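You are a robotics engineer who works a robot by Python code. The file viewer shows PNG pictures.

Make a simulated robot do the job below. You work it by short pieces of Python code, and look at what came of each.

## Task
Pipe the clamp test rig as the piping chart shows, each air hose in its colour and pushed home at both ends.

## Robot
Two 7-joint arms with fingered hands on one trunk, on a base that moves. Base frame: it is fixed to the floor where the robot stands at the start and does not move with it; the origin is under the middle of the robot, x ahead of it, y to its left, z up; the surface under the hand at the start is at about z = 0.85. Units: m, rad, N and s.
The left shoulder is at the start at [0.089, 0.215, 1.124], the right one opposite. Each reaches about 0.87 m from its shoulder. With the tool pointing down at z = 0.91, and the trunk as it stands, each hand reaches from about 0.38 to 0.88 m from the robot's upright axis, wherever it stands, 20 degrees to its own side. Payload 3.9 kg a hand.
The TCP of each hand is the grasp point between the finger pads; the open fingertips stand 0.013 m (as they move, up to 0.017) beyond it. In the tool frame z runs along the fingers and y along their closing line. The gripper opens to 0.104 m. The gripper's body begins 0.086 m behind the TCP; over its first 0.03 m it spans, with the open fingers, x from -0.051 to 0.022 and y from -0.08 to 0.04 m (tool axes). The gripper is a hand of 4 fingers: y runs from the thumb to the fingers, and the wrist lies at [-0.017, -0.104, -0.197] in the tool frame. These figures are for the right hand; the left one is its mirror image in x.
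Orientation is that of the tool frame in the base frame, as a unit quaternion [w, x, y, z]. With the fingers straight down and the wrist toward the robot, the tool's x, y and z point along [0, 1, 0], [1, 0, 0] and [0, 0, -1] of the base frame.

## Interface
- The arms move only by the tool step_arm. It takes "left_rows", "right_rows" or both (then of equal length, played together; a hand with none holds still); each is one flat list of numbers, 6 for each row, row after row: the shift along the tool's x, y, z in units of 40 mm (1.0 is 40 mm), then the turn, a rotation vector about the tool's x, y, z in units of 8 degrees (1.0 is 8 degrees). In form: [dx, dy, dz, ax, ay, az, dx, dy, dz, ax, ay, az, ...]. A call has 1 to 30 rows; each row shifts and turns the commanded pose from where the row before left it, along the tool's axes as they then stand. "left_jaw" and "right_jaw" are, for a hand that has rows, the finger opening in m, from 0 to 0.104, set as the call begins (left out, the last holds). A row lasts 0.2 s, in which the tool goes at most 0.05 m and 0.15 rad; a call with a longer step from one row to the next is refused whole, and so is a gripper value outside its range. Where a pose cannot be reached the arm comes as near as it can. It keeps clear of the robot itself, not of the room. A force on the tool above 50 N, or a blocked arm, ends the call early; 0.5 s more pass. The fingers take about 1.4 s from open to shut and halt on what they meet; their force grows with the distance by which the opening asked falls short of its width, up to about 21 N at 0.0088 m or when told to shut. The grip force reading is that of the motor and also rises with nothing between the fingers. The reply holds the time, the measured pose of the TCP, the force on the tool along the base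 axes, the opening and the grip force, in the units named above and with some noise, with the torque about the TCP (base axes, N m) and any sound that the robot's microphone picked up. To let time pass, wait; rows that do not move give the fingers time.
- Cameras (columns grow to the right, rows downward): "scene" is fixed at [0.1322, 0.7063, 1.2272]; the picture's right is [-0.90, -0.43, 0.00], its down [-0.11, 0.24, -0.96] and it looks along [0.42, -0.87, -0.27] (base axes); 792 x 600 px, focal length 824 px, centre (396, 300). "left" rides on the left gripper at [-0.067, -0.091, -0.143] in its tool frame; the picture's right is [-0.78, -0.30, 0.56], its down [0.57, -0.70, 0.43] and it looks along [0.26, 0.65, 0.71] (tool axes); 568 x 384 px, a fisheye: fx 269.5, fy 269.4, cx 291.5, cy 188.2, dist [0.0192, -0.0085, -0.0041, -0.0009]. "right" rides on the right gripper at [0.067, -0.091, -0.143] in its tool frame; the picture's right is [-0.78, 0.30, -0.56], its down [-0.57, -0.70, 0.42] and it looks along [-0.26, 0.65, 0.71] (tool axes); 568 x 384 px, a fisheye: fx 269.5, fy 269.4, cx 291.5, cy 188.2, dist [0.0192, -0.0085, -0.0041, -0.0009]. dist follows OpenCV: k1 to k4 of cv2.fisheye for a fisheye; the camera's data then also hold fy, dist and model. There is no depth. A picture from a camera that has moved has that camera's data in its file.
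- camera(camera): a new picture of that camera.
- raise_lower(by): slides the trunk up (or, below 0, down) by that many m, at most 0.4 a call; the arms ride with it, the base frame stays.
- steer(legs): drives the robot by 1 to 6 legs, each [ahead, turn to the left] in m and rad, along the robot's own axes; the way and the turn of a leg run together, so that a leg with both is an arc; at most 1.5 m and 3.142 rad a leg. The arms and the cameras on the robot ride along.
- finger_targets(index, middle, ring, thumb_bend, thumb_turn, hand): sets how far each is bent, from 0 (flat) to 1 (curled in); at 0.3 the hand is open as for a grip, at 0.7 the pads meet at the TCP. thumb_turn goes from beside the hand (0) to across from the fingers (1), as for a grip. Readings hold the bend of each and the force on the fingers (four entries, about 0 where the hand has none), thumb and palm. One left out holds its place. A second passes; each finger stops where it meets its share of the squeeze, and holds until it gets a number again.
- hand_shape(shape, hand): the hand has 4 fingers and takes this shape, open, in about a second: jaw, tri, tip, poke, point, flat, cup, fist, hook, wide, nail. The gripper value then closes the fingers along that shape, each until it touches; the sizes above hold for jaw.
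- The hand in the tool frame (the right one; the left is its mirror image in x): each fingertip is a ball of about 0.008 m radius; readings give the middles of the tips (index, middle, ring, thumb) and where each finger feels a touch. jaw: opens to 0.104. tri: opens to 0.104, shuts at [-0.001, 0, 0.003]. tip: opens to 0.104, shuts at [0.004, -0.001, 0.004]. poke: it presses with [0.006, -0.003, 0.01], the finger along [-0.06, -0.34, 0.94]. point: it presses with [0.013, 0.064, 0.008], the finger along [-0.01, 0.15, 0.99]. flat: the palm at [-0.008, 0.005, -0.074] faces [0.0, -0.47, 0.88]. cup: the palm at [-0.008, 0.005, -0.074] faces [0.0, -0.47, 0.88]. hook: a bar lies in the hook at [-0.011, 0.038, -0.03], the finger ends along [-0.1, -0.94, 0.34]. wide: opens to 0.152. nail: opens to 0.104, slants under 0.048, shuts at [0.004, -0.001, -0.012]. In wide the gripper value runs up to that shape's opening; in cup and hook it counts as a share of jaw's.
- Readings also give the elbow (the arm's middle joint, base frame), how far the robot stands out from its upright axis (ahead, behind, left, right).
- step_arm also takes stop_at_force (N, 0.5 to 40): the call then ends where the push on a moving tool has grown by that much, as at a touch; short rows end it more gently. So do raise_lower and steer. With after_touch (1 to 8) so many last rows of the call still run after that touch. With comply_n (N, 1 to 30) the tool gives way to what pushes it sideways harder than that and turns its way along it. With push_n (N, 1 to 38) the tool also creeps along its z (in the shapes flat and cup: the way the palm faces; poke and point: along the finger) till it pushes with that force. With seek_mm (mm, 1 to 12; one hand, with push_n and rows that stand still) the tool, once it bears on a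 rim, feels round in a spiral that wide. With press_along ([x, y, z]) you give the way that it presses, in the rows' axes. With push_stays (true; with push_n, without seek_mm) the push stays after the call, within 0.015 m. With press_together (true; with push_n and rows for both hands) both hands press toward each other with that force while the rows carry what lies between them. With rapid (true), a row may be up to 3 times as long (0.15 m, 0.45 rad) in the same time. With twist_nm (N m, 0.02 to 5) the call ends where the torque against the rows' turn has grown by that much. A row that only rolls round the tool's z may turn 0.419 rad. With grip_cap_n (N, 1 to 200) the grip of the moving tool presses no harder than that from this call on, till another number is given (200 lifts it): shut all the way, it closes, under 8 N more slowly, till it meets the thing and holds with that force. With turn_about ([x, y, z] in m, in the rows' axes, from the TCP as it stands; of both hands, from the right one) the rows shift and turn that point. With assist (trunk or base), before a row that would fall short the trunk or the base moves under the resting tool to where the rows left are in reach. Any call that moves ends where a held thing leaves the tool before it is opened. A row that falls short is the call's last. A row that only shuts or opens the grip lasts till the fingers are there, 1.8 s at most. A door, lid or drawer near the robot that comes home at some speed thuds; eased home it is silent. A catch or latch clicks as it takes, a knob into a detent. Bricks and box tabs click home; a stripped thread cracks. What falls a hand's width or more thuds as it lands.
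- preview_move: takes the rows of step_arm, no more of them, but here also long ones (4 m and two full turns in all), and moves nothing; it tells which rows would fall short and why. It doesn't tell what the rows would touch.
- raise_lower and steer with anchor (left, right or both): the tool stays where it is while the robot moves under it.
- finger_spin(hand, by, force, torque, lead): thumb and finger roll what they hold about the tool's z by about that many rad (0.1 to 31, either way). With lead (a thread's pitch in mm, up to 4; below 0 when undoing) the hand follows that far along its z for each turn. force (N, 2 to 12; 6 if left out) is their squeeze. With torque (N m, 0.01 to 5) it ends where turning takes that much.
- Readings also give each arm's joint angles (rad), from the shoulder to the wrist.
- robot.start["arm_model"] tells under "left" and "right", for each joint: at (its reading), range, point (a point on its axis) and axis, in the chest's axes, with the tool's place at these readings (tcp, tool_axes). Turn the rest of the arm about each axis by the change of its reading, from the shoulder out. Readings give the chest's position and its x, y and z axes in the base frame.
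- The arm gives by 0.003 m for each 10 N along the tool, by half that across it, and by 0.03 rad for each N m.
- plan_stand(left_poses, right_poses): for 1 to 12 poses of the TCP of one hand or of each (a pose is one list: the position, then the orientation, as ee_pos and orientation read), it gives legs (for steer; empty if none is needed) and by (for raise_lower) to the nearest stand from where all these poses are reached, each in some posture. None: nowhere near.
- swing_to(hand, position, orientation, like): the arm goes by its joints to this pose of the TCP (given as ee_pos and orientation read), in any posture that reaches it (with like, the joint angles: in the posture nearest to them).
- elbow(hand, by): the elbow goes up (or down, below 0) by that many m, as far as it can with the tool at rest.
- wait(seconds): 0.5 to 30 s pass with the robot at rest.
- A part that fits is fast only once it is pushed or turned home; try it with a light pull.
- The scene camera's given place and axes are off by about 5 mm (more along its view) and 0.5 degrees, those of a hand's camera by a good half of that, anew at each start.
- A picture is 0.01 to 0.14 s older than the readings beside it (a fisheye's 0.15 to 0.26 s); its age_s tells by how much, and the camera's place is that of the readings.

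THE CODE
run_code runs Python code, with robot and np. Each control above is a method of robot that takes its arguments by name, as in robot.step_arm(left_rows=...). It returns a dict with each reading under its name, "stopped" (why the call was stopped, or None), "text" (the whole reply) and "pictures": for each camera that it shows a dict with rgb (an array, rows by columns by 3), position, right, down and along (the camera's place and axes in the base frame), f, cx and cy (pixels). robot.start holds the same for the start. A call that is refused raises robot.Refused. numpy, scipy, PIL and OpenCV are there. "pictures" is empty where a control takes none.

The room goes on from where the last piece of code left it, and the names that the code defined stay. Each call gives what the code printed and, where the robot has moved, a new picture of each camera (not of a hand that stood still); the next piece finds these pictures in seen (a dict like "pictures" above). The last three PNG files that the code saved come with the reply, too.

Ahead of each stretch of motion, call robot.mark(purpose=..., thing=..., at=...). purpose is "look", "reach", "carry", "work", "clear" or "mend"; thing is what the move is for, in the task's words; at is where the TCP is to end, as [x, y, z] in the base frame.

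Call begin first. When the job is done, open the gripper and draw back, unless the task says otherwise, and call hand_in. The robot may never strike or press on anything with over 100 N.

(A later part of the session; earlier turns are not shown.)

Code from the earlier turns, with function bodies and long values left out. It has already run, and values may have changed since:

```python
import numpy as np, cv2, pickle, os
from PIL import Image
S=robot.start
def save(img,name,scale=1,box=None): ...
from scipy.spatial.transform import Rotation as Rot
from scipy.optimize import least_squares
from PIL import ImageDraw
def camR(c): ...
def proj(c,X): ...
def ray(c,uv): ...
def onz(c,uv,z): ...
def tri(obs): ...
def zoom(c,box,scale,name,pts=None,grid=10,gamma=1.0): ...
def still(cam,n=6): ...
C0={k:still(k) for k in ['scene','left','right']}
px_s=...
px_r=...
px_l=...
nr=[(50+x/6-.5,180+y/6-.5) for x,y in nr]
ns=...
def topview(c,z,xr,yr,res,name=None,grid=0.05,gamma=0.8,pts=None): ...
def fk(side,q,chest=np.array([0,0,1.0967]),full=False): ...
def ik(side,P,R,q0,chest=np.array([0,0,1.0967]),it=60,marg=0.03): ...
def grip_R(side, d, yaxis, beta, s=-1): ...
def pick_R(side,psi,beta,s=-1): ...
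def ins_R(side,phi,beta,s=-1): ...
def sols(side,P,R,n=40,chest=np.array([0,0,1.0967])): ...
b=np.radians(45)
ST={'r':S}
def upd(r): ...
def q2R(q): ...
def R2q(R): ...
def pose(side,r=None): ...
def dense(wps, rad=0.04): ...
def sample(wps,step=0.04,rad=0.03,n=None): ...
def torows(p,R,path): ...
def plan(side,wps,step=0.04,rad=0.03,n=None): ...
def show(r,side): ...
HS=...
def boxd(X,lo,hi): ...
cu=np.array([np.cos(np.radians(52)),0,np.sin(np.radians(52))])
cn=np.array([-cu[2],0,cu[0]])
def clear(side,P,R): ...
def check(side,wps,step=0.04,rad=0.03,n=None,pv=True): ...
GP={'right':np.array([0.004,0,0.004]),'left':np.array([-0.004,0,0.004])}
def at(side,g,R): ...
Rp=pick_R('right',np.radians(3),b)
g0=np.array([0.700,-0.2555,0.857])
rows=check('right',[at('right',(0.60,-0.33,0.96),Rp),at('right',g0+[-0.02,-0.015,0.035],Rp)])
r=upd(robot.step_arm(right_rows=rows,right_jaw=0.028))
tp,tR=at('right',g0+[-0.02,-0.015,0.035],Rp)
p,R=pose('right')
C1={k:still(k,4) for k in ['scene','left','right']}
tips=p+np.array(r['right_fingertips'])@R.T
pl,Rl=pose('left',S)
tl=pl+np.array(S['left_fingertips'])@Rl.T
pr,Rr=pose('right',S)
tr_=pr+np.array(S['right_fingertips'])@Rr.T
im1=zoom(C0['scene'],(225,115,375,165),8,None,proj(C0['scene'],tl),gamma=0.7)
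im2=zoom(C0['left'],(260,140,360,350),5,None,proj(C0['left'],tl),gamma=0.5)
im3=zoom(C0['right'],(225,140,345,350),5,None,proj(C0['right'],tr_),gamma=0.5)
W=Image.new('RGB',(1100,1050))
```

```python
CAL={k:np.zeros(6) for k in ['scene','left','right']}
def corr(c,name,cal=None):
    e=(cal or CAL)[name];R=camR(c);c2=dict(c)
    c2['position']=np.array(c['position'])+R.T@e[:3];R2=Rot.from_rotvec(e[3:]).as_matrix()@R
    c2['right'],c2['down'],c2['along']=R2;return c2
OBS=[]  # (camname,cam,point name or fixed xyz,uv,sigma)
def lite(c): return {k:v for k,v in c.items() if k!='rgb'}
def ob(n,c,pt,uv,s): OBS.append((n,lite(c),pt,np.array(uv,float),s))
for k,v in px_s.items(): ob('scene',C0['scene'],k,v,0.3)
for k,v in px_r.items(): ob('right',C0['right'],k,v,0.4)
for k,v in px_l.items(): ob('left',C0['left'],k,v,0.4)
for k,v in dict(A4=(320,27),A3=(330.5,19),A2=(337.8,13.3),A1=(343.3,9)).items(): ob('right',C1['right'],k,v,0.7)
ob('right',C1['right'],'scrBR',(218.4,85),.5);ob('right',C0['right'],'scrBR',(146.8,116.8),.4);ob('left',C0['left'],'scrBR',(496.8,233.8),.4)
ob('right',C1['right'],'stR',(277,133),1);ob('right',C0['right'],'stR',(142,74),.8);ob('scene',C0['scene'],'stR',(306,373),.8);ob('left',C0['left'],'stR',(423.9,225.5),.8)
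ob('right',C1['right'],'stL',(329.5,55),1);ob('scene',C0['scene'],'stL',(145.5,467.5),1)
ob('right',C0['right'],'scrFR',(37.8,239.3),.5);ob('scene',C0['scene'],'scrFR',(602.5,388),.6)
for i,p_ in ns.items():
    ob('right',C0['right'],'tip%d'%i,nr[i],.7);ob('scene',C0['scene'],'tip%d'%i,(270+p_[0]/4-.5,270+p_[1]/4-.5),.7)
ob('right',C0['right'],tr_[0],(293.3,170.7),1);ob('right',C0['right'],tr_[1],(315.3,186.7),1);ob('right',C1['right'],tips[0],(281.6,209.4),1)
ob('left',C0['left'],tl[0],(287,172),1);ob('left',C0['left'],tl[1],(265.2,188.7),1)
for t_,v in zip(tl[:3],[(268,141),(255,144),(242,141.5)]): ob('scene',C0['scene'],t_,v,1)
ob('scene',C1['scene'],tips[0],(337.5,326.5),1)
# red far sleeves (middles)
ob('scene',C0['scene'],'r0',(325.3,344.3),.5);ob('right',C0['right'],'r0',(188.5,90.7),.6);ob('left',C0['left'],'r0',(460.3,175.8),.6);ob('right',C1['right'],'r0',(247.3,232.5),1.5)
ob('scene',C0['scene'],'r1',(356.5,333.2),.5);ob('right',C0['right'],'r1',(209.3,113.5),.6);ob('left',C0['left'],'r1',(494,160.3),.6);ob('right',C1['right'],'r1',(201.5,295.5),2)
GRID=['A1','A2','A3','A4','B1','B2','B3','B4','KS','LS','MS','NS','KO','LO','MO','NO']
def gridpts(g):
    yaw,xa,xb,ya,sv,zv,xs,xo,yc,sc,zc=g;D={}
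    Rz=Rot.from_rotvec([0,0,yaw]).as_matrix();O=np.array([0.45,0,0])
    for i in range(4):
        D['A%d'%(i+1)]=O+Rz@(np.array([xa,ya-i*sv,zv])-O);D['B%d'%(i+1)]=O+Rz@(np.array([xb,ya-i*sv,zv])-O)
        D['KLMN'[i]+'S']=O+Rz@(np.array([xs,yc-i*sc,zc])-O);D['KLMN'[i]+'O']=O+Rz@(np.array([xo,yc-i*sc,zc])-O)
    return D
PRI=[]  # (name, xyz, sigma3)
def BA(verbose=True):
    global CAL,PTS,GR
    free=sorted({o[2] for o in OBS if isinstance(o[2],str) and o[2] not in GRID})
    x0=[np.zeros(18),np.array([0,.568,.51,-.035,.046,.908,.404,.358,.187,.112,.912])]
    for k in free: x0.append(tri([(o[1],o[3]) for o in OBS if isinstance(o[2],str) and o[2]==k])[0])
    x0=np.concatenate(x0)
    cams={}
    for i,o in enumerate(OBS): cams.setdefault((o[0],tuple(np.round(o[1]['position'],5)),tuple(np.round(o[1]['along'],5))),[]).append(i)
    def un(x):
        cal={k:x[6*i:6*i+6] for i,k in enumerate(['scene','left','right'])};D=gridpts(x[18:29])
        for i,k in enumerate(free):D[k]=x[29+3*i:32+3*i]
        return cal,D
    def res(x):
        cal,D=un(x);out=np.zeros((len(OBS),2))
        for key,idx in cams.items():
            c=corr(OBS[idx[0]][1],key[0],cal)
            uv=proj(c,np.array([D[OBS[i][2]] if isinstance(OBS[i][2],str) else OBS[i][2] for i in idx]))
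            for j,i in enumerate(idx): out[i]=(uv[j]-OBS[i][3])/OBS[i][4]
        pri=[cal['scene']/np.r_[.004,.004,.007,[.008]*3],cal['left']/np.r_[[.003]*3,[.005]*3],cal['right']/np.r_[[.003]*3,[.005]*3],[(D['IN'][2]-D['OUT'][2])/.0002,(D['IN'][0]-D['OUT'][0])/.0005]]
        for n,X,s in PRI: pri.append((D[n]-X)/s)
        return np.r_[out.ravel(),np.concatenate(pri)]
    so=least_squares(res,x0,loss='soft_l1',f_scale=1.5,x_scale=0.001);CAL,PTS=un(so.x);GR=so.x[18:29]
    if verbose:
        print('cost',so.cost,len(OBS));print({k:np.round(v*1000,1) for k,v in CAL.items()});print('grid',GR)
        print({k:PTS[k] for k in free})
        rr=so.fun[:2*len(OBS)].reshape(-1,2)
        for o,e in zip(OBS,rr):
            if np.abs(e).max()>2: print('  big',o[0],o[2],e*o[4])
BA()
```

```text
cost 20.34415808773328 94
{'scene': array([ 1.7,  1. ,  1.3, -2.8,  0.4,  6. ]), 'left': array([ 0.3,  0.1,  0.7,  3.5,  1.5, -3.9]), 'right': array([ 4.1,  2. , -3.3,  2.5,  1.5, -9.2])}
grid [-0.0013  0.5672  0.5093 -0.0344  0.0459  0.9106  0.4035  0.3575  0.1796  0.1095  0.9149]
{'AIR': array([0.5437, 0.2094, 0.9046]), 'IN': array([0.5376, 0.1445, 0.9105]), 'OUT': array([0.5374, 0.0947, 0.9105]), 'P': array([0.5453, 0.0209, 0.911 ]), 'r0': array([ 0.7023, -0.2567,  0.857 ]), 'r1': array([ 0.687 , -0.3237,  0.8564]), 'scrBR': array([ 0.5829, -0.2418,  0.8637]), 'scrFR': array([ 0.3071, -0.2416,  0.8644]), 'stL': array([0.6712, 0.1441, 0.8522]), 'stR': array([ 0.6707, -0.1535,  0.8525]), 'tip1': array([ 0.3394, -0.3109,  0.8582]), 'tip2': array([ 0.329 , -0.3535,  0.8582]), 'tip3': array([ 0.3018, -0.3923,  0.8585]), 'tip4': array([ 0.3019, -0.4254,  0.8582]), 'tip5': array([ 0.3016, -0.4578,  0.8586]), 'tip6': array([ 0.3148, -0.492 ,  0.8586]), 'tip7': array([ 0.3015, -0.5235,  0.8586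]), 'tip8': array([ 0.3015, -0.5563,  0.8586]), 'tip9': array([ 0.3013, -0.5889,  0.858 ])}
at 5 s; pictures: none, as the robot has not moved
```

```python
def nrm(v): v=np.array(v,float);return v/np.linalg.norm(v)
GP={'right':np.array([0.0044,-0.0005,0.0038]),'left':np.array([-0.0044,-0.0005,0.0038])}
UP={'right':nrm([0.0082,0.03,0.0015]),'left':nrm([-0.0082,0.03,0.0015])}
def dtool(side,beta):
    u=UP[side];z=nrm(np.array([0,0,1.])-u*u[2]);x=np.cross(u,z)
    return (-1 if side=='right' else 1)*np.sin(beta)*x+np.cos(beta)*z
def align(dt,ut,d,u):
    dt=nrm(dt);ut=nrm(ut-dt*(ut@dt));d=nrm(d);u=np.array(u,float);u=nrm(u-d*(u@d))
    return np.c_[d,u,np.cross(d,u)]@np.c_[dt,ut,np.cross(dt,ut)].T
def pick_R(side,psi,beta=np.radians(45),el=0.0):
    d=np.array([np.cos(psi)*np.cos(el),np.sin(psi)*np.cos(el),np.sin(el)]);u=np.cross([0,0,1],d)*(1 if side=='right' else -1)
    return align(dtool(side,beta),UP[side],d,u)
def ins_R(side,phi,beta=np.radians(45),dt=None):
    return align(dtool(side,beta) if dt is None else dt,UP[side],[0,0,-1],[np.cos(phi),np.sin(phi),0])
PL=dict(ls=0.025,rs=0.007,lp=0.014,rp=0.003,lf=0.010)
def plugwire(cen,d):
    d=nrm(d);a=nrm(np.cross(d,[0.3,0.5,0.81]));b_=np.cross(d,a);t=np.linspace(0,2*np.pi,25)
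    ring=lambda s,r:cen+d*s+r*(np.outer(np.cos(t),a)+np.outer(np.sin(t),b_))
    h=PL['ls']/2
    return [ring(-h,PL['rs']),ring(h,PL['rs']),ring(h+PL['lp'],PL['rp']),ring(-h-PL['lf'],0.004)]
def view(c,name,X,half=0.04,size=500,wires=(),pts=(),gamma=0.8,cal=True):
    c2=corr(c,name) if cal else c;uv=proj(c2,X)[0];h=max(12,int(half*c['f']/np.linalg.norm(X-c2['position'])))
    x0,y0=int(uv[0])-h,int(uv[1])-h;sc=size/(2*h)
    im=zoom(c,(x0,y0,x0+2*h,y0+2*h),sc,None,proj(c2,np.array(pts)) if len(pts) else None,gamma=gamma,grid=10 if h>25 else 5)
    d=ImageDraw.Draw(im)
    for w in wires:
        q=(proj(c2,w)-[x0,y0]+.5)*sc;d.line([tuple(a) for a in q],fill=(0,255,0),width=1)
    print(name,'box',x0,y0,'scale',round(sc,3))
    return im
def strip(ims,name):
    W=Image.new('RGB',(sum(i.width for i in ims),max(i.height for i in ims)));x=0
    for i in ims: W.paste(i,(x,0));x+=i.width
    W.save(name)
g0=PTS['r0'].copy();psi=np.radians(3);d0=np.array([np.cos(psi),np.sin(psi),0])
w=plugwire(g0,d0)
strip([view(C0['scene'],'scene',g0,wires=w),view(C0['left'],'left',g0,wires=w),view(C1['right'],'right',g0,wires=w)],'a.png')
Rp=pick_R('right',psi);gp=g0-0.002*d0
rows=check('right',[at('right',np.r_[gp[:2],0.885],Rp),at('right',np.r_[gp[:2],0.866],Rp)],step=0.02,rad=0.008)
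```

```text
scene box 297 317 scale 9.259
left box 439 155 scale 11.905
right box 199 185 scale 5.208
rows 8 {'table': (0.007, 7, 12), 'chart': (0.031, 1, 11)}
every row is in reach
right fingertips at the last pose, as now bent (base frame): [[0.699, -0.235, 0.867], [0.675, -0.267, 0.911], [0.683, -0.276, 0.928], [0.7, -0.28, 0.865]]
at 5 s; pictures: scene, a.png
```

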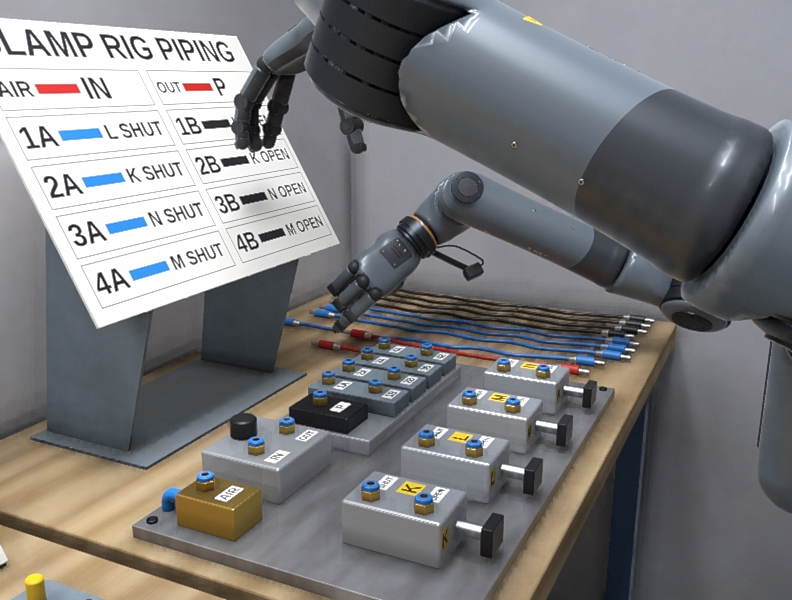

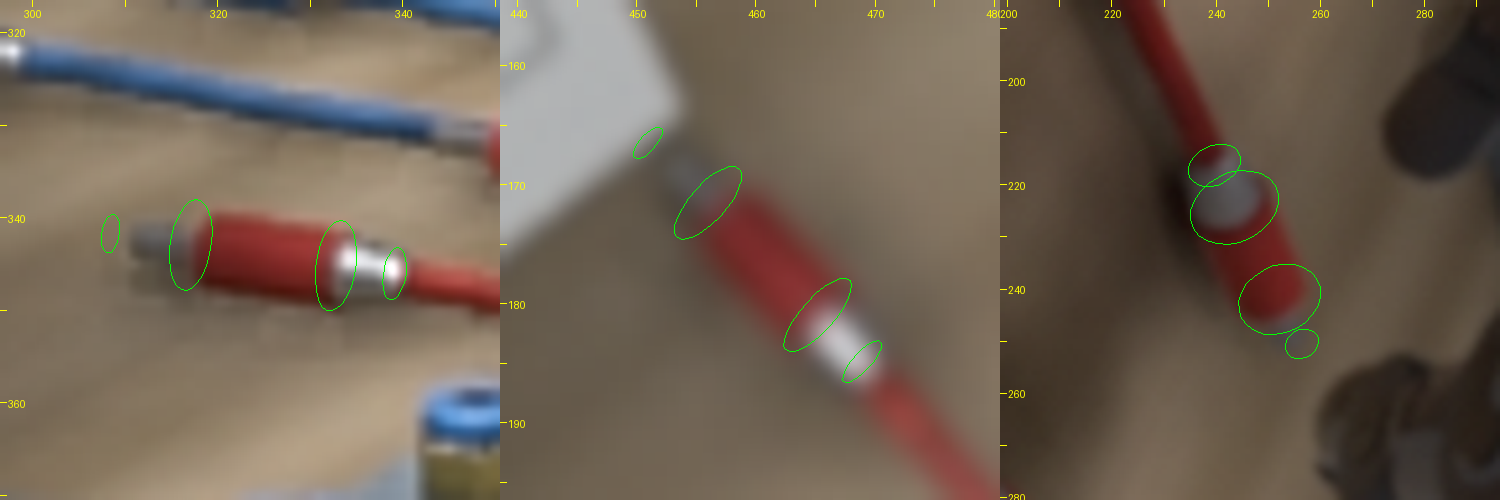

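```python
PL=dict(ls=0.024,rs=0.006,lp=0.012,rp=0.003,lf=0.010)
r=upd(robot.step_arm(right_rows=rows));show(r,'right')
def pinch(side,r=None):
    r=r or ST['r'];p,R=pose(side,r);t=np.array(r[side+'_fingertips']);return p+R@t[0],p+R@t[3]
print(pinch('right'))
rows=plan('right',[at('right',np.r_[gp[:2],0.855],Rp)],n=4)
r=upd(robot.step_arm(right_rows=rows,stop_at_force=2.5));show(r,'right');print(pinch('right'),gp)
C2={k:still(k,3) for k in ['scene','right']}
w=plugwire(g0,d0)
strip([view(C2['scene'],'scene',g0,wires=w,pts=pinch('right'),size=700),view(C2['right'],'right',g0,wires=w,pts=pinch('right'),size=700,gamma=0.6)],'a.png')
```

```text
t 7.5 stop None right pos [ 0.6996 -0.2574  0.8712] F [0.0, 0.6, 0.1] T [0.01, 0.03, -0.02] open 0.0268 grip 0.0
   q [0.45, 0.761, -0.143, 1.639, 1.414, -0.953, -1.438] tips [[0.0096, 0.0214, 0.0046], [-0.0109, -0.0039, -0.0461], [-0.0304, -0.007, -0.0529], [0.0004, -0.0228, 0.0032]] ff [0.1, 0.1, 0.1, 0.0, 0.1, 0.0] chest [-0.0011, 0.0, 1.0979]
(array([ 0.6982, -0.2341,  0.8659]), array([ 0.6993, -0.2792,  0.8639]))
t 8.8 stop stopped in row 4 (right hand): the force on the tool changed by as much as was asked; the commanded pose now lies on the row's line, as far along as the tool got right pos [ 0.7007 -0.2586  0.8678] F [0.5, 0.8, 0.1] T [-0.02, 0.0, 0.0] open 0.0281 grip 0.0
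   q [0.447, 0.757, -0.141, 1.628, 1.421, -0.953, -1.449] tips [[0.0096, 0.0214, 0.0046], [-0.0109, -0.0039, -0.0461], [-0.0304, -0.007, -0.0529], [0.0004, -0.0228, 0.0032]] ff [0.0, 0.0, 0.1, 0.0, 0.3, 0.0] chest [-0.0012, 0.0001, 1.0978]
(array([ 0.6993, -0.2353,  0.8627]), array([ 0.7004, -0.2804,  0.8603])) [ 0.7003 -0.2568  0.857 ]
scene box 297 317 scale 12.963
right box 215 179 scale 6.25
at 9 s; pictures: scene, right, a.png
```

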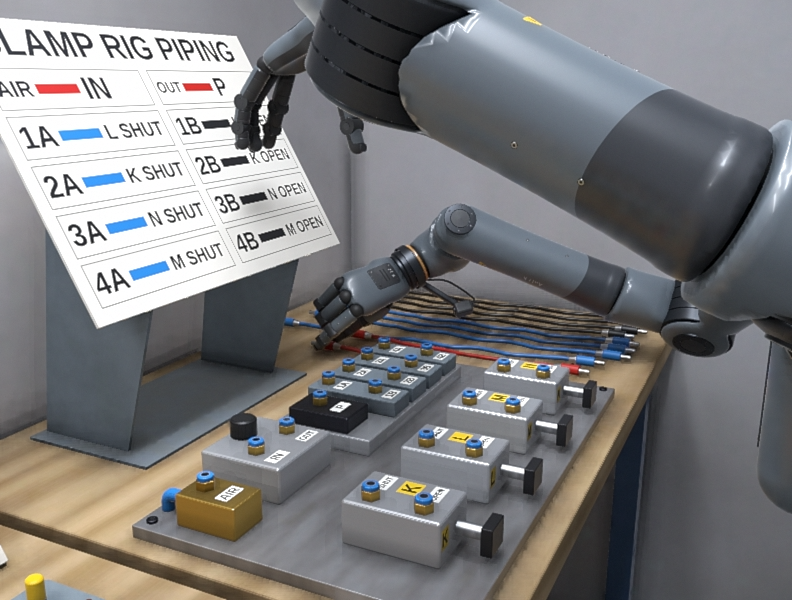

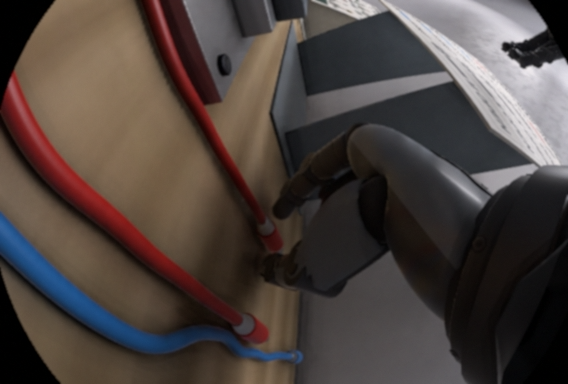

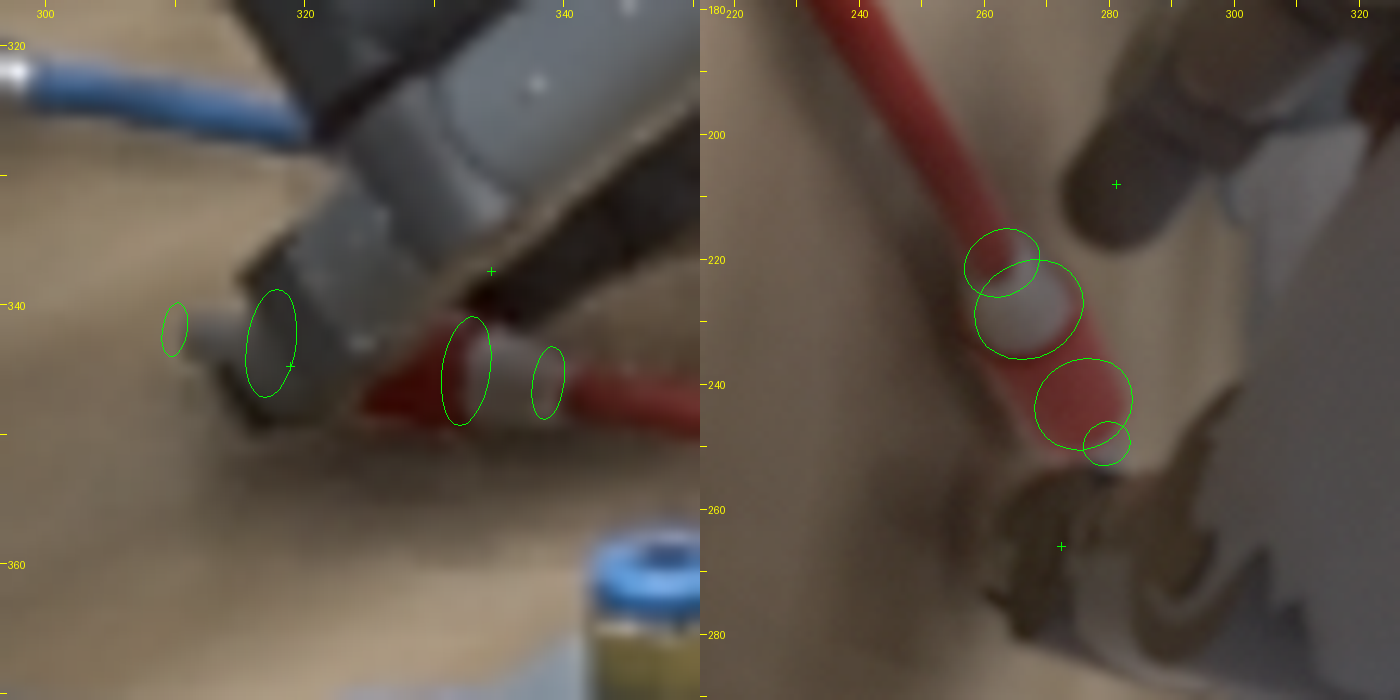

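```python
p,R=pose('right')
rows=plan('right',[(p+[0,0.0005,-0.0028],R)],n=2)
r=upd(robot.step_arm(right_rows=rows,right_jaw=0.017));show(r,'right');print(pinch('right'))
r=upd(robot.step_arm(right_rows=[0]*6,right_jaw=0.0));show(r,'right');print(pinch('right'))
C2={k:still(k,3) for k in ['scene','right']}
strip([view(C2['scene'],'scene',g0,wires=w,pts=pinch('right'),size=700),view(C2['right'],'right',g0,wires=w,pts=pinch('right'),size=700,gamma=0.6)],'a.png')
```

```text
t 9.7 stop None right pos [ 0.7002 -0.2577  0.8646] F [0.4, -1.0, 0.2] T [-0.02, -0.01, 0.04] open 0.0193 grip 10.6
   q [0.447, 0.752, -0.143, 1.621, 1.424, -0.949, -1.454] tips [[0.0082, 0.0099, 0.002], [-0.0115, -0.0031, -0.0478], [-0.0298, -0.0068, -0.0557], [0.0, -0.0152, 0.0013]] ff [1.8, 0.1, 0.0, 0.0, 2.5, 0.0] chest [-0.0013, 0.0, 1.0979]
(array([ 0.6968, -0.246 ,  0.8599]), array([ 0.6996, -0.2723,  0.8602]))
t 10.6 stop None right pos [ 0.7003 -0.2578  0.8645] F [-1.0, -0.3, 0.3] T [0.01, 0.01, -0.04] open 0.0156 grip 10.0
   q [0.447, 0.752, -0.141, 1.621, 1.426, -0.951, -1.454] tips [[0.0084, 0.0091, 0.0019], [-0.011, -0.0024, -0.056], [-0.0296, -0.0063, -0.0621], [-0.0014, -0.0131, 0.0014]] ff [5.6, 0.1, 0.0, 0.0, 5.2, 0.0] chest [-0.0013, 0.0001, 1.0979]
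(array([ 0.6966, -0.2469,  0.8596]), array([ 0.7009, -0.2707,  0.8615]))
scene box 297 317 scale 12.963
right box 217 180 scale 6.14
at 11 s; pictures: scene, right, a.png
```

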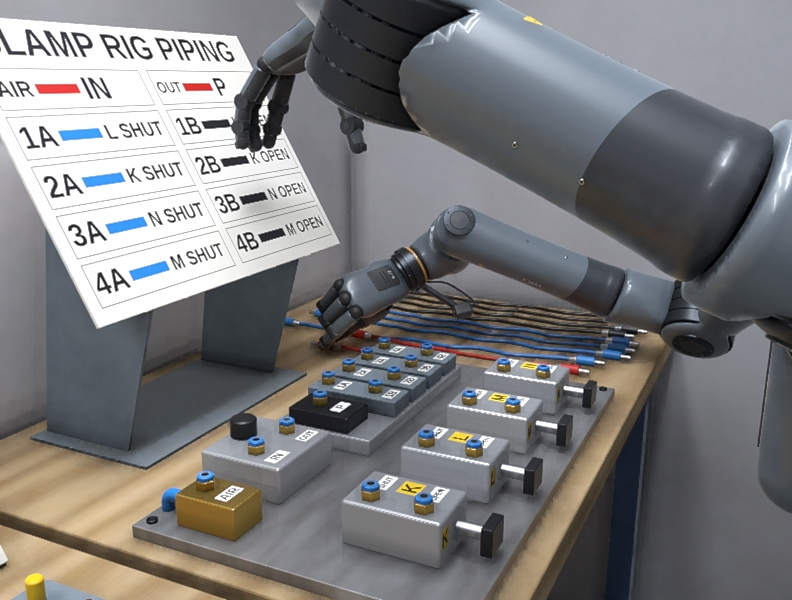

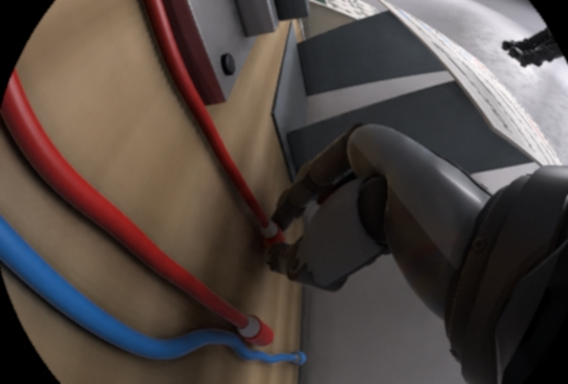

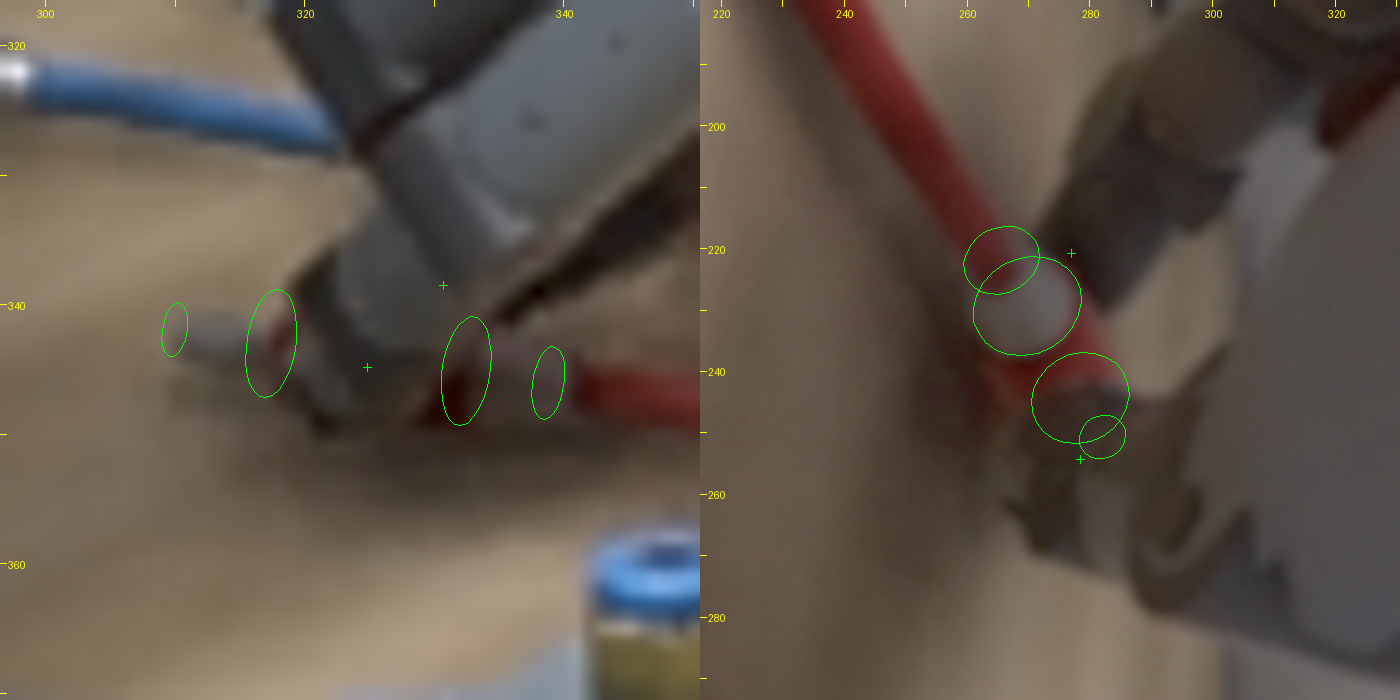

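```python
p,R=pose('right')
robot.mark(purpose='carry',thing='first red hose',at=[0.58,-0.28,1.02])
rows=check('right',[(p+[-0.005,0,0.025],R),(p+[-0.07,-0.02,0.08],R),(np.array([0.58,-0.28,1.02]),R)],step=0.025,rad=0.015)
r=upd(robot.step_arm(right_rows=rows));show(r,'right');print(pinch('right'))
C3={k:still(k,3) for k in ['scene','right','left']}
X=np.mean(pinch('right'),0)
strip([view(C3['scene'],'scene',X,pts=pinch('right'),size=500),view(C3['right'],'right',X,pts=pinch('right'),size=500,gamma=0.6),view(C3['left'],'left',X,pts=pinch('right'),size=500,gamma=0.6)],'a.png')
```

```text
rows 11 {'table': (0.007, 0, 12), 'chart': (0.036, 2, 11)}
every row is in reach
right fingertips at the last pose, as now bent (base frame): [[0.577, -0.268, 1.015], [0.549, -0.29, 1.066], [0.558, -0.297, 1.083], [0.581, -0.292, 1.016]]
t 11.7 stop stopped in row 4 (right hand): the held thing left the tool; the commanded pose is now the measured one right pos [ 0.6931 -0.2597  0.8877] F [-0.4, -0.1, 0.3] T [-0.01, -0.02, 0.04] open 0.0 grip 4.9
   q [0.44, 0.784, -0.119, 1.681, 1.426, -0.976, -1.398] tips [[0.0078, 0.006, 0.0044], [-0.0114, -0.0027, -0.0462], [-0.03, -0.0082, -0.0539], [-0.0003, -0.0075, 0.0028]] ff [0.0, 0.0, 0.0, 0.0, 0.1, 0.0] chest [0.0026, 0.0003, 1.0981]
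(array([ 0.6912, -0.2517,  0.8807]), array([ 0.6945, -0.2668,  0.8842]))
scene box 303 299 scale 8.929
right box 220 177 scale 4.31
left box 443 149 scale 11.364
at 12 s; pictures: scene, right, a.png
```

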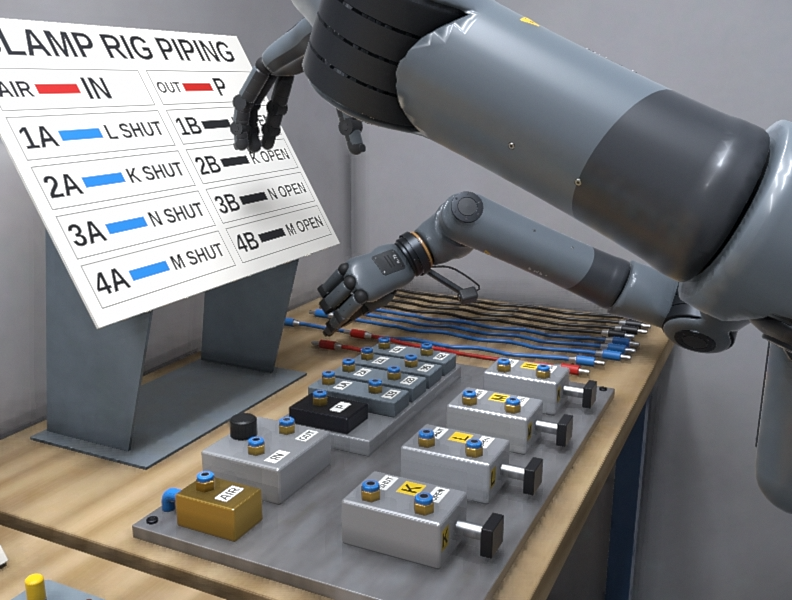

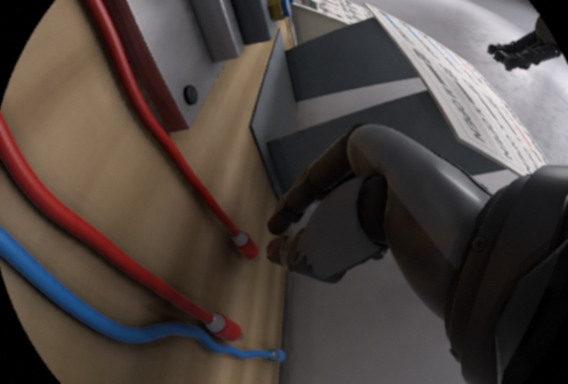

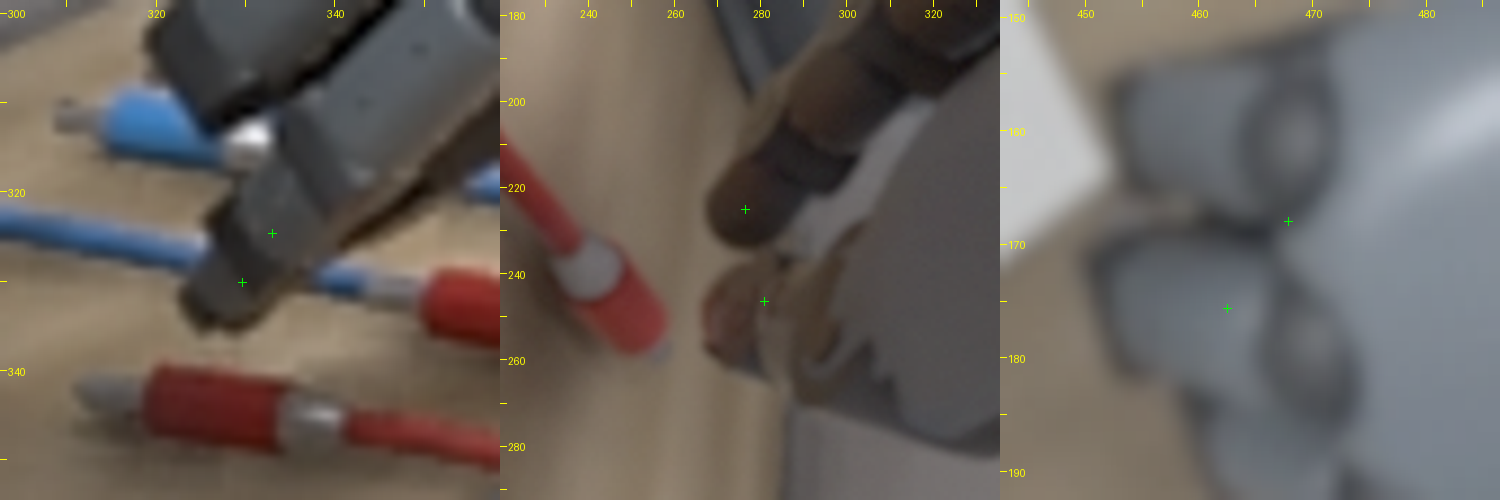

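```python
robot.mark(purpose='mend',thing='first red hose, far plug',at=[0.697,-0.258,0.895])
p,R=pose('right')
r=upd(robot.step_arm(right_rows=plan('right',[(np.array([0.697,-0.258,0.898]),R)],n=2)))
r=upd(robot.hand_shape(shape='nail',hand='right'));show(r,'right')
r=upd(robot.step_arm(right_rows=[0]*6,right_jaw=0.024));show(r,'right');print(r['right_bend'],pinch('right'),r['robot x, y, heading'])
C3={k:still(k,6) for k in ['scene','right']}
X=np.mean(pinch('right'),0)
strip([view(C3['scene'],'scene',X,pts=pinch('right'),size=750,gamma=0.6),view(C3['right'],'right',X,pts=pinch('right'),size=750,gamma=0.5)],'a.png')
```

```text
t 13.5 stop None right pos [ 0.6967 -0.2573  0.8977] F [0.0, -0.4, -0.1] T [0.01, 0.01, 0.0] open 0.0943 grip 0.1
   q [0.463, 0.785, -0.122, 1.676, 1.422, -0.984, -1.381] tips [[0.0124, 0.0529, 0.0047], [-0.0109, -0.0026, -0.0462], [-0.0299, -0.0066, -0.0547], [-0.001, -0.0526, 0.0028]] ff [0.1, 0.0, 0.0, 0.0, 0.0, 0.0] chest [0.0013, 0.0003, 1.0978]
t 16.0 stop None right pos [ 0.6967 -0.2572  0.8977] F [-0.3, -0.2, -0.3] T [-0.02, -0.02, -0.02] open 0.0249 grip 0.1
   q [0.463, 0.785, -0.122, 1.676, 1.422, -0.984, -1.381] tips [[0.009, 0.0181, -0.0114], [-0.0109, -0.0026, -0.0462], [-0.0302, -0.0068, -0.0543], [0.0008, -0.0214, -0.0135]] ff [0.0, 0.0, 0.0, 0.1, 0.0, 0.0] chest [0.0013, 0.0003, 1.0978]
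[0.72, 0.93, 0.95, 0.5, 1.0] (array([ 0.6842, -0.2386,  0.9038]), array([ 0.6845, -0.279 ,  0.9018])) [-0.003, -0.0004, 0.003]
scene box 308 286 scale 13.393
right box 227 168 scale 6.048
at 16 s; pictures: scene, right, a.png
```

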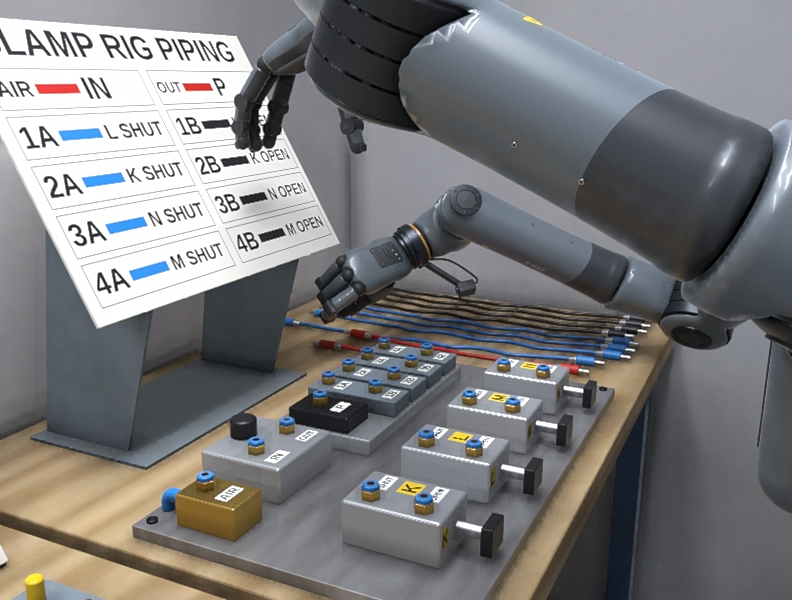

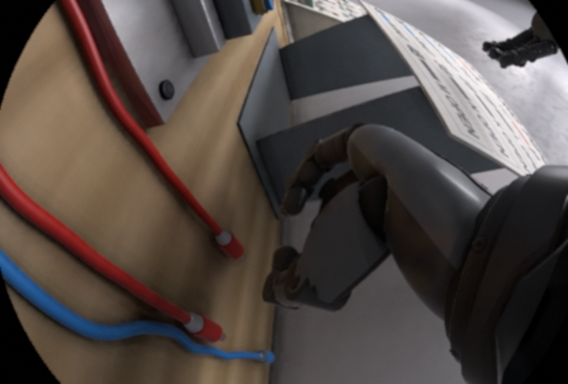

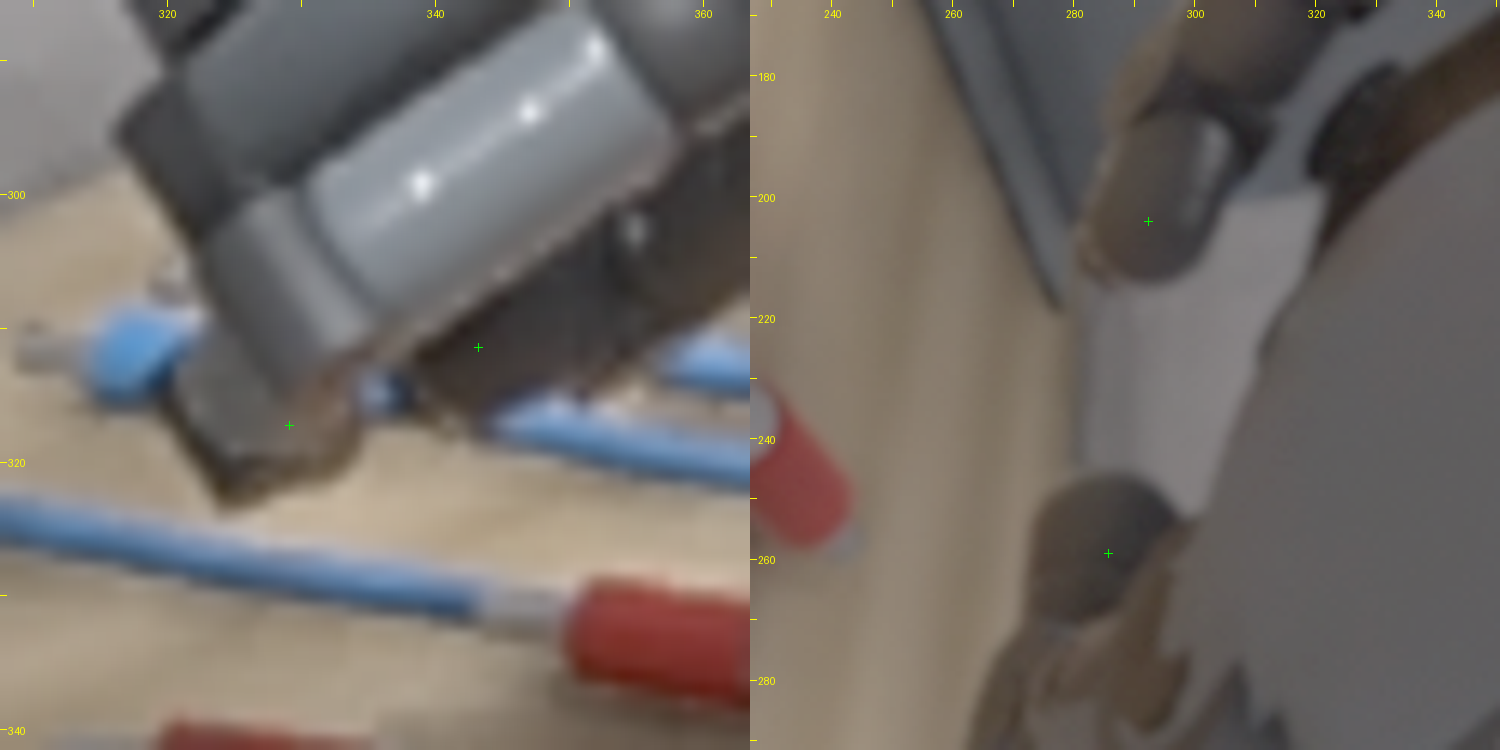

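```python
p,R=pose('right');t=np.array(ST['r']['right_fingertips'])
cr=corr(C3['right'],'right')
pts=[p+R@(t[3]+0.025*np.array([0,-np.cos(a),-np.sin(a)])) for a in np.radians([0,15,30,45,60])]
pts+=[p+R@(t[0]+0.019*np.array([0,np.cos(a),-np.sin(a)])) for a in np.radians([0,15,30,45,60])]
print(proj(cr,np.array(pts)))
zoom(C3['right'],(235,130,385,325),6,'a.png',proj(cr,np.array(pts+list(pinch('right')))),gamma=0.45)
for uv,dist in [((263,293),0.15),((272,262),0.163),((280.5,208),0.186),((283,213),0.184),((286,185),0.19)]:
    X=cr['position']+ray(cr,uv)*dist;print(uv,X,R.T@(X-p))
print(pinch('right'),cr['position'])
```

```text
[[272.0768 296.3924]
 [278.544  293.7262]
 [285.9698 288.1757]
 [293.7005 280.0163]
 [300.9528 269.9295]
 [300.0837 184.6553]
 [303.812  182.2523]
 [306.9463 181.2029]
 [309.2463 181.6701]
 [310.4894 183.7403]]
(263, 293) [ 0.6765 -0.3029  0.8925] [ 0.0072 -0.0476 -0.0147]
(272, 262) [ 0.6832 -0.2813  0.8938] [ 0.0065 -0.0256 -0.009 ]
(280.5, 208) [ 0.6866 -0.2394  0.895 ] [ 0.013   0.0156 -0.0036]
(283, 213) [ 0.6873 -0.2432  0.8969] [ 0.0104  0.0124 -0.0047]
(286, 185) [ 0.6808 -0.224   0.8992] [ 0.018   0.0308 -0.0091]
(array([ 0.6842, -0.2386,  0.9038]), array([ 0.6845, -0.279 ,  0.9018])) [ 0.5399 -0.3455  0.9376]
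at 16 s; pictures: a.png
```

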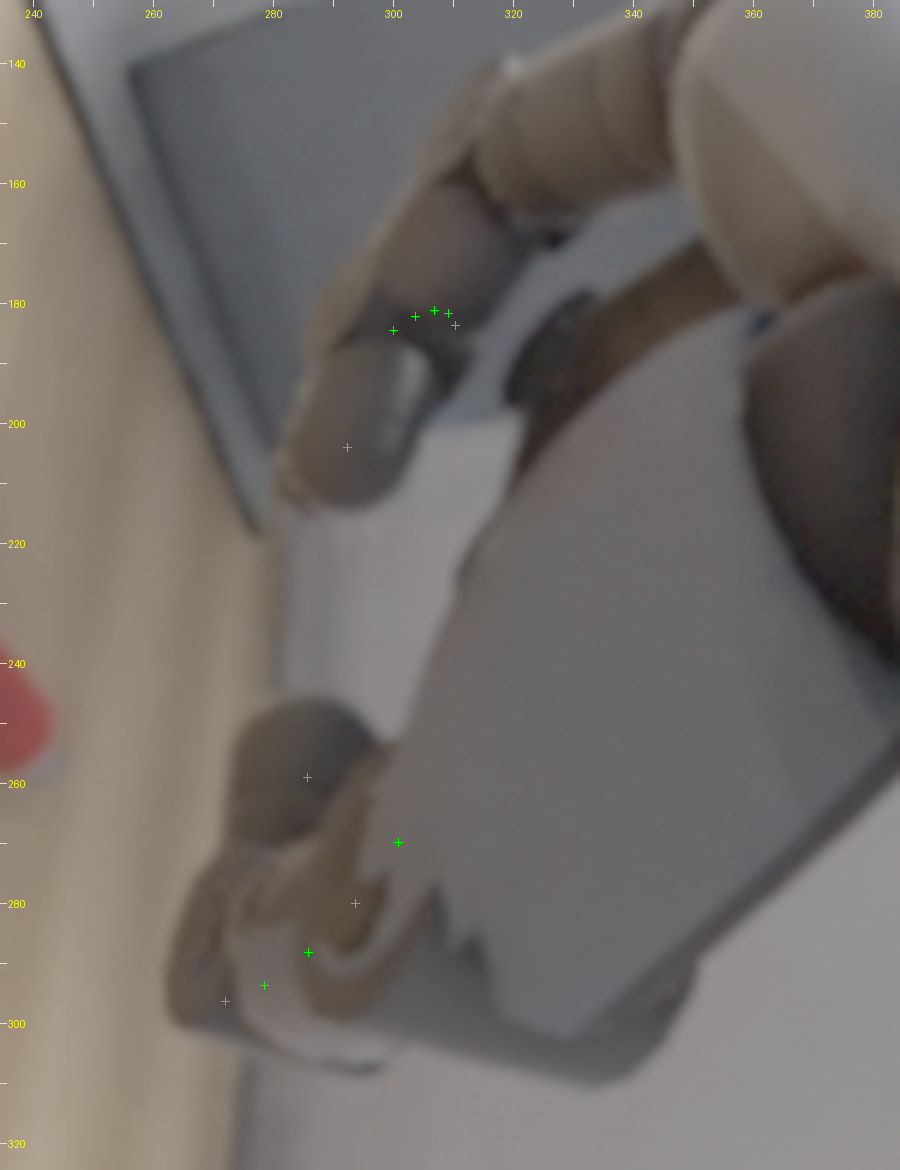

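```python
GP={'right':np.array([0.0042,-0.0015,-0.0125]),'left':np.array([-0.0042,-0.0015,-0.0125])}
UP={'right':nrm([0.0077,0.025,0.002]),'left':nrm([-0.0077,0.025,0.002])}
g0=np.array([0.7012,-0.2562,0.8568]);w=plugwire(g0,d0)
strip([view(C3['scene'],'scene',g0,wires=w,size=700,half=0.03),view(C3['right'],'right',g0,wires=w,size=700,gamma=0.6,half=0.03)],'a.png')
```

```text
scene box 304 323 scale 16.667
right box 192 201 scale 8.75
at 16 s; pictures: a.png
```

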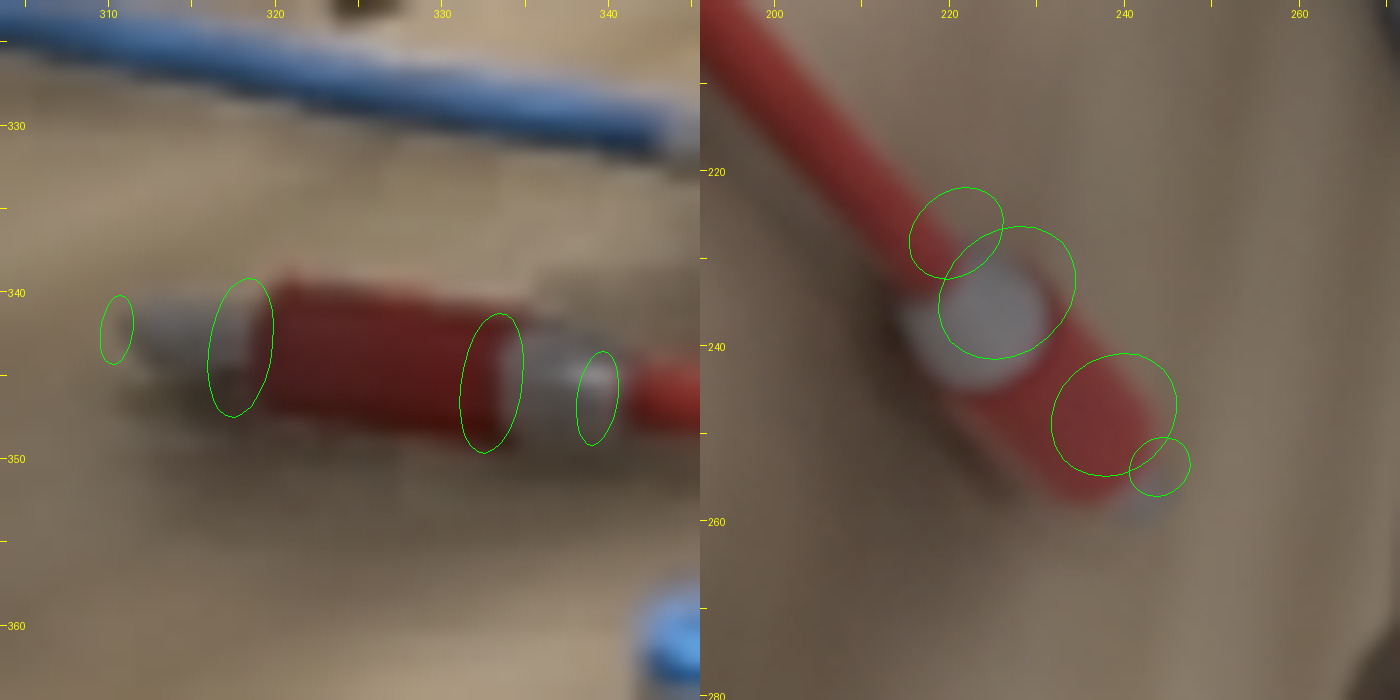

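```python
def tric(*obs): return tri([(corr(c,n),np.array(uv,float)) for c,n,uv in obs])
g0,e=tric((C3['scene'],'scene',(326.3,344.1)),(C3['right'],'right',(229,245)));print(g0,e)
def pickN(side,psi,beta=np.radians(45),roll=np.radians(2),el=0.0):
    R=pick_R(side,psi,beta,el);d=R@dtool(side,beta);u=R@UP[side]
    sg=np.sign(np.cross(d,-u)[2])   # raise the thumb side
    return Rot.from_rotvec(sg*roll*d).as_matrix()@R
Rp=pickN('right',psi);gp=g0-0.001*d0
robot.mark(purpose='reach',thing='first red hose, far plug',at=list(at('right',np.r_[gp[:2],0.859],Rp)[0]))
rows=check('right',[at('right',np.r_[gp[:2],0.875],Rp),at('right',np.r_[gp[:2],0.867],Rp)],step=0.02,rad=0.006,pv=False)
r=upd(robot.step_arm(right_rows=rows,right_jaw=0.018));show(r,'right');print(pinch('right'))
rows=plan('right',[at('right',np.r_[gp[:2],0.855],Rp)],n=4)
r=upd(robot.step_arm(right_rows=rows,stop_at_force=2.5));show(r,'right');print(pinch('right'),gp)
C2={k:still(k,4) for k in ['scene','right']}
w=plugwire(g0,d0)
strip([view(C2['scene'],'scene',g0,pts=pinch('right'),size=700,gamma=0.6),view(C2['right'],'right',g0,pts=pinch('right'),size=700,gamma=0.45)],'a.png')
```

```text
[ 0.7013 -0.2596  0.8553] [array([0.3, 0.7]), array([1.3, 0.4])]
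rows 5 {'table': (-0.004, 4, 12), 'chart': (0.033, 0, 11)}
t 17.4 stop None right pos [ 0.7132 -0.2568  0.8621] F [-1.2, 0.2, -0.5] T [-0.01, 0.01, -0.04] open 0.0168 grip 0.0
   q [0.487, 0.735, -0.155, 1.56, 1.433, -0.951, -1.484] tips [[0.0092, 0.0164, -0.0122], [-0.0109, -0.0026, -0.0462], [-0.0302, -0.0068, -0.0543], [0.0015, -0.0171, -0.0131]] ff [0.0, 0.0, 0.0, 0.1, 0.0, 0.0] chest [0.0013, 0.0002, 1.0978]
(array([ 0.6998, -0.2399,  0.8683]), array([ 0.7012, -0.2742,  0.8665]))
t 18.9 stop stopped in row 4 (right hand): the force on the tool changed by as much as was asked; the commanded pose now lies on the row's line, as far along as the tool got right pos [ 0.712  -0.2593  0.8539] F [-0.5, -0.7, 0.3] T [-0.02, 0.0, -0.01] open 0.0177 grip 0.0
   q [0.476, 0.731, -0.155, 1.557, 1.426, -0.941, -1.489] tips [[0.0092, 0.0164, -0.0122], [-0.0109, -0.0026, -0.0462], [-0.0302, -0.0068, -0.0543], [0.0011, -0.0174, -0.0134]] ff [0.0, 0.1, 0.1, 0.0, 0.3, 0.0] chest [0.0011, 0.0003, 1.0977]
(array([ 0.6988, -0.2423,  0.8601]), array([ 0.6999, -0.277 ,  0.8587])) [ 0.7003 -0.2596  0.8553]
scene box 299 317 scale 12.963
right box 221 166 scale 5.738
at 19 s; pictures: scene, right, a.png
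```

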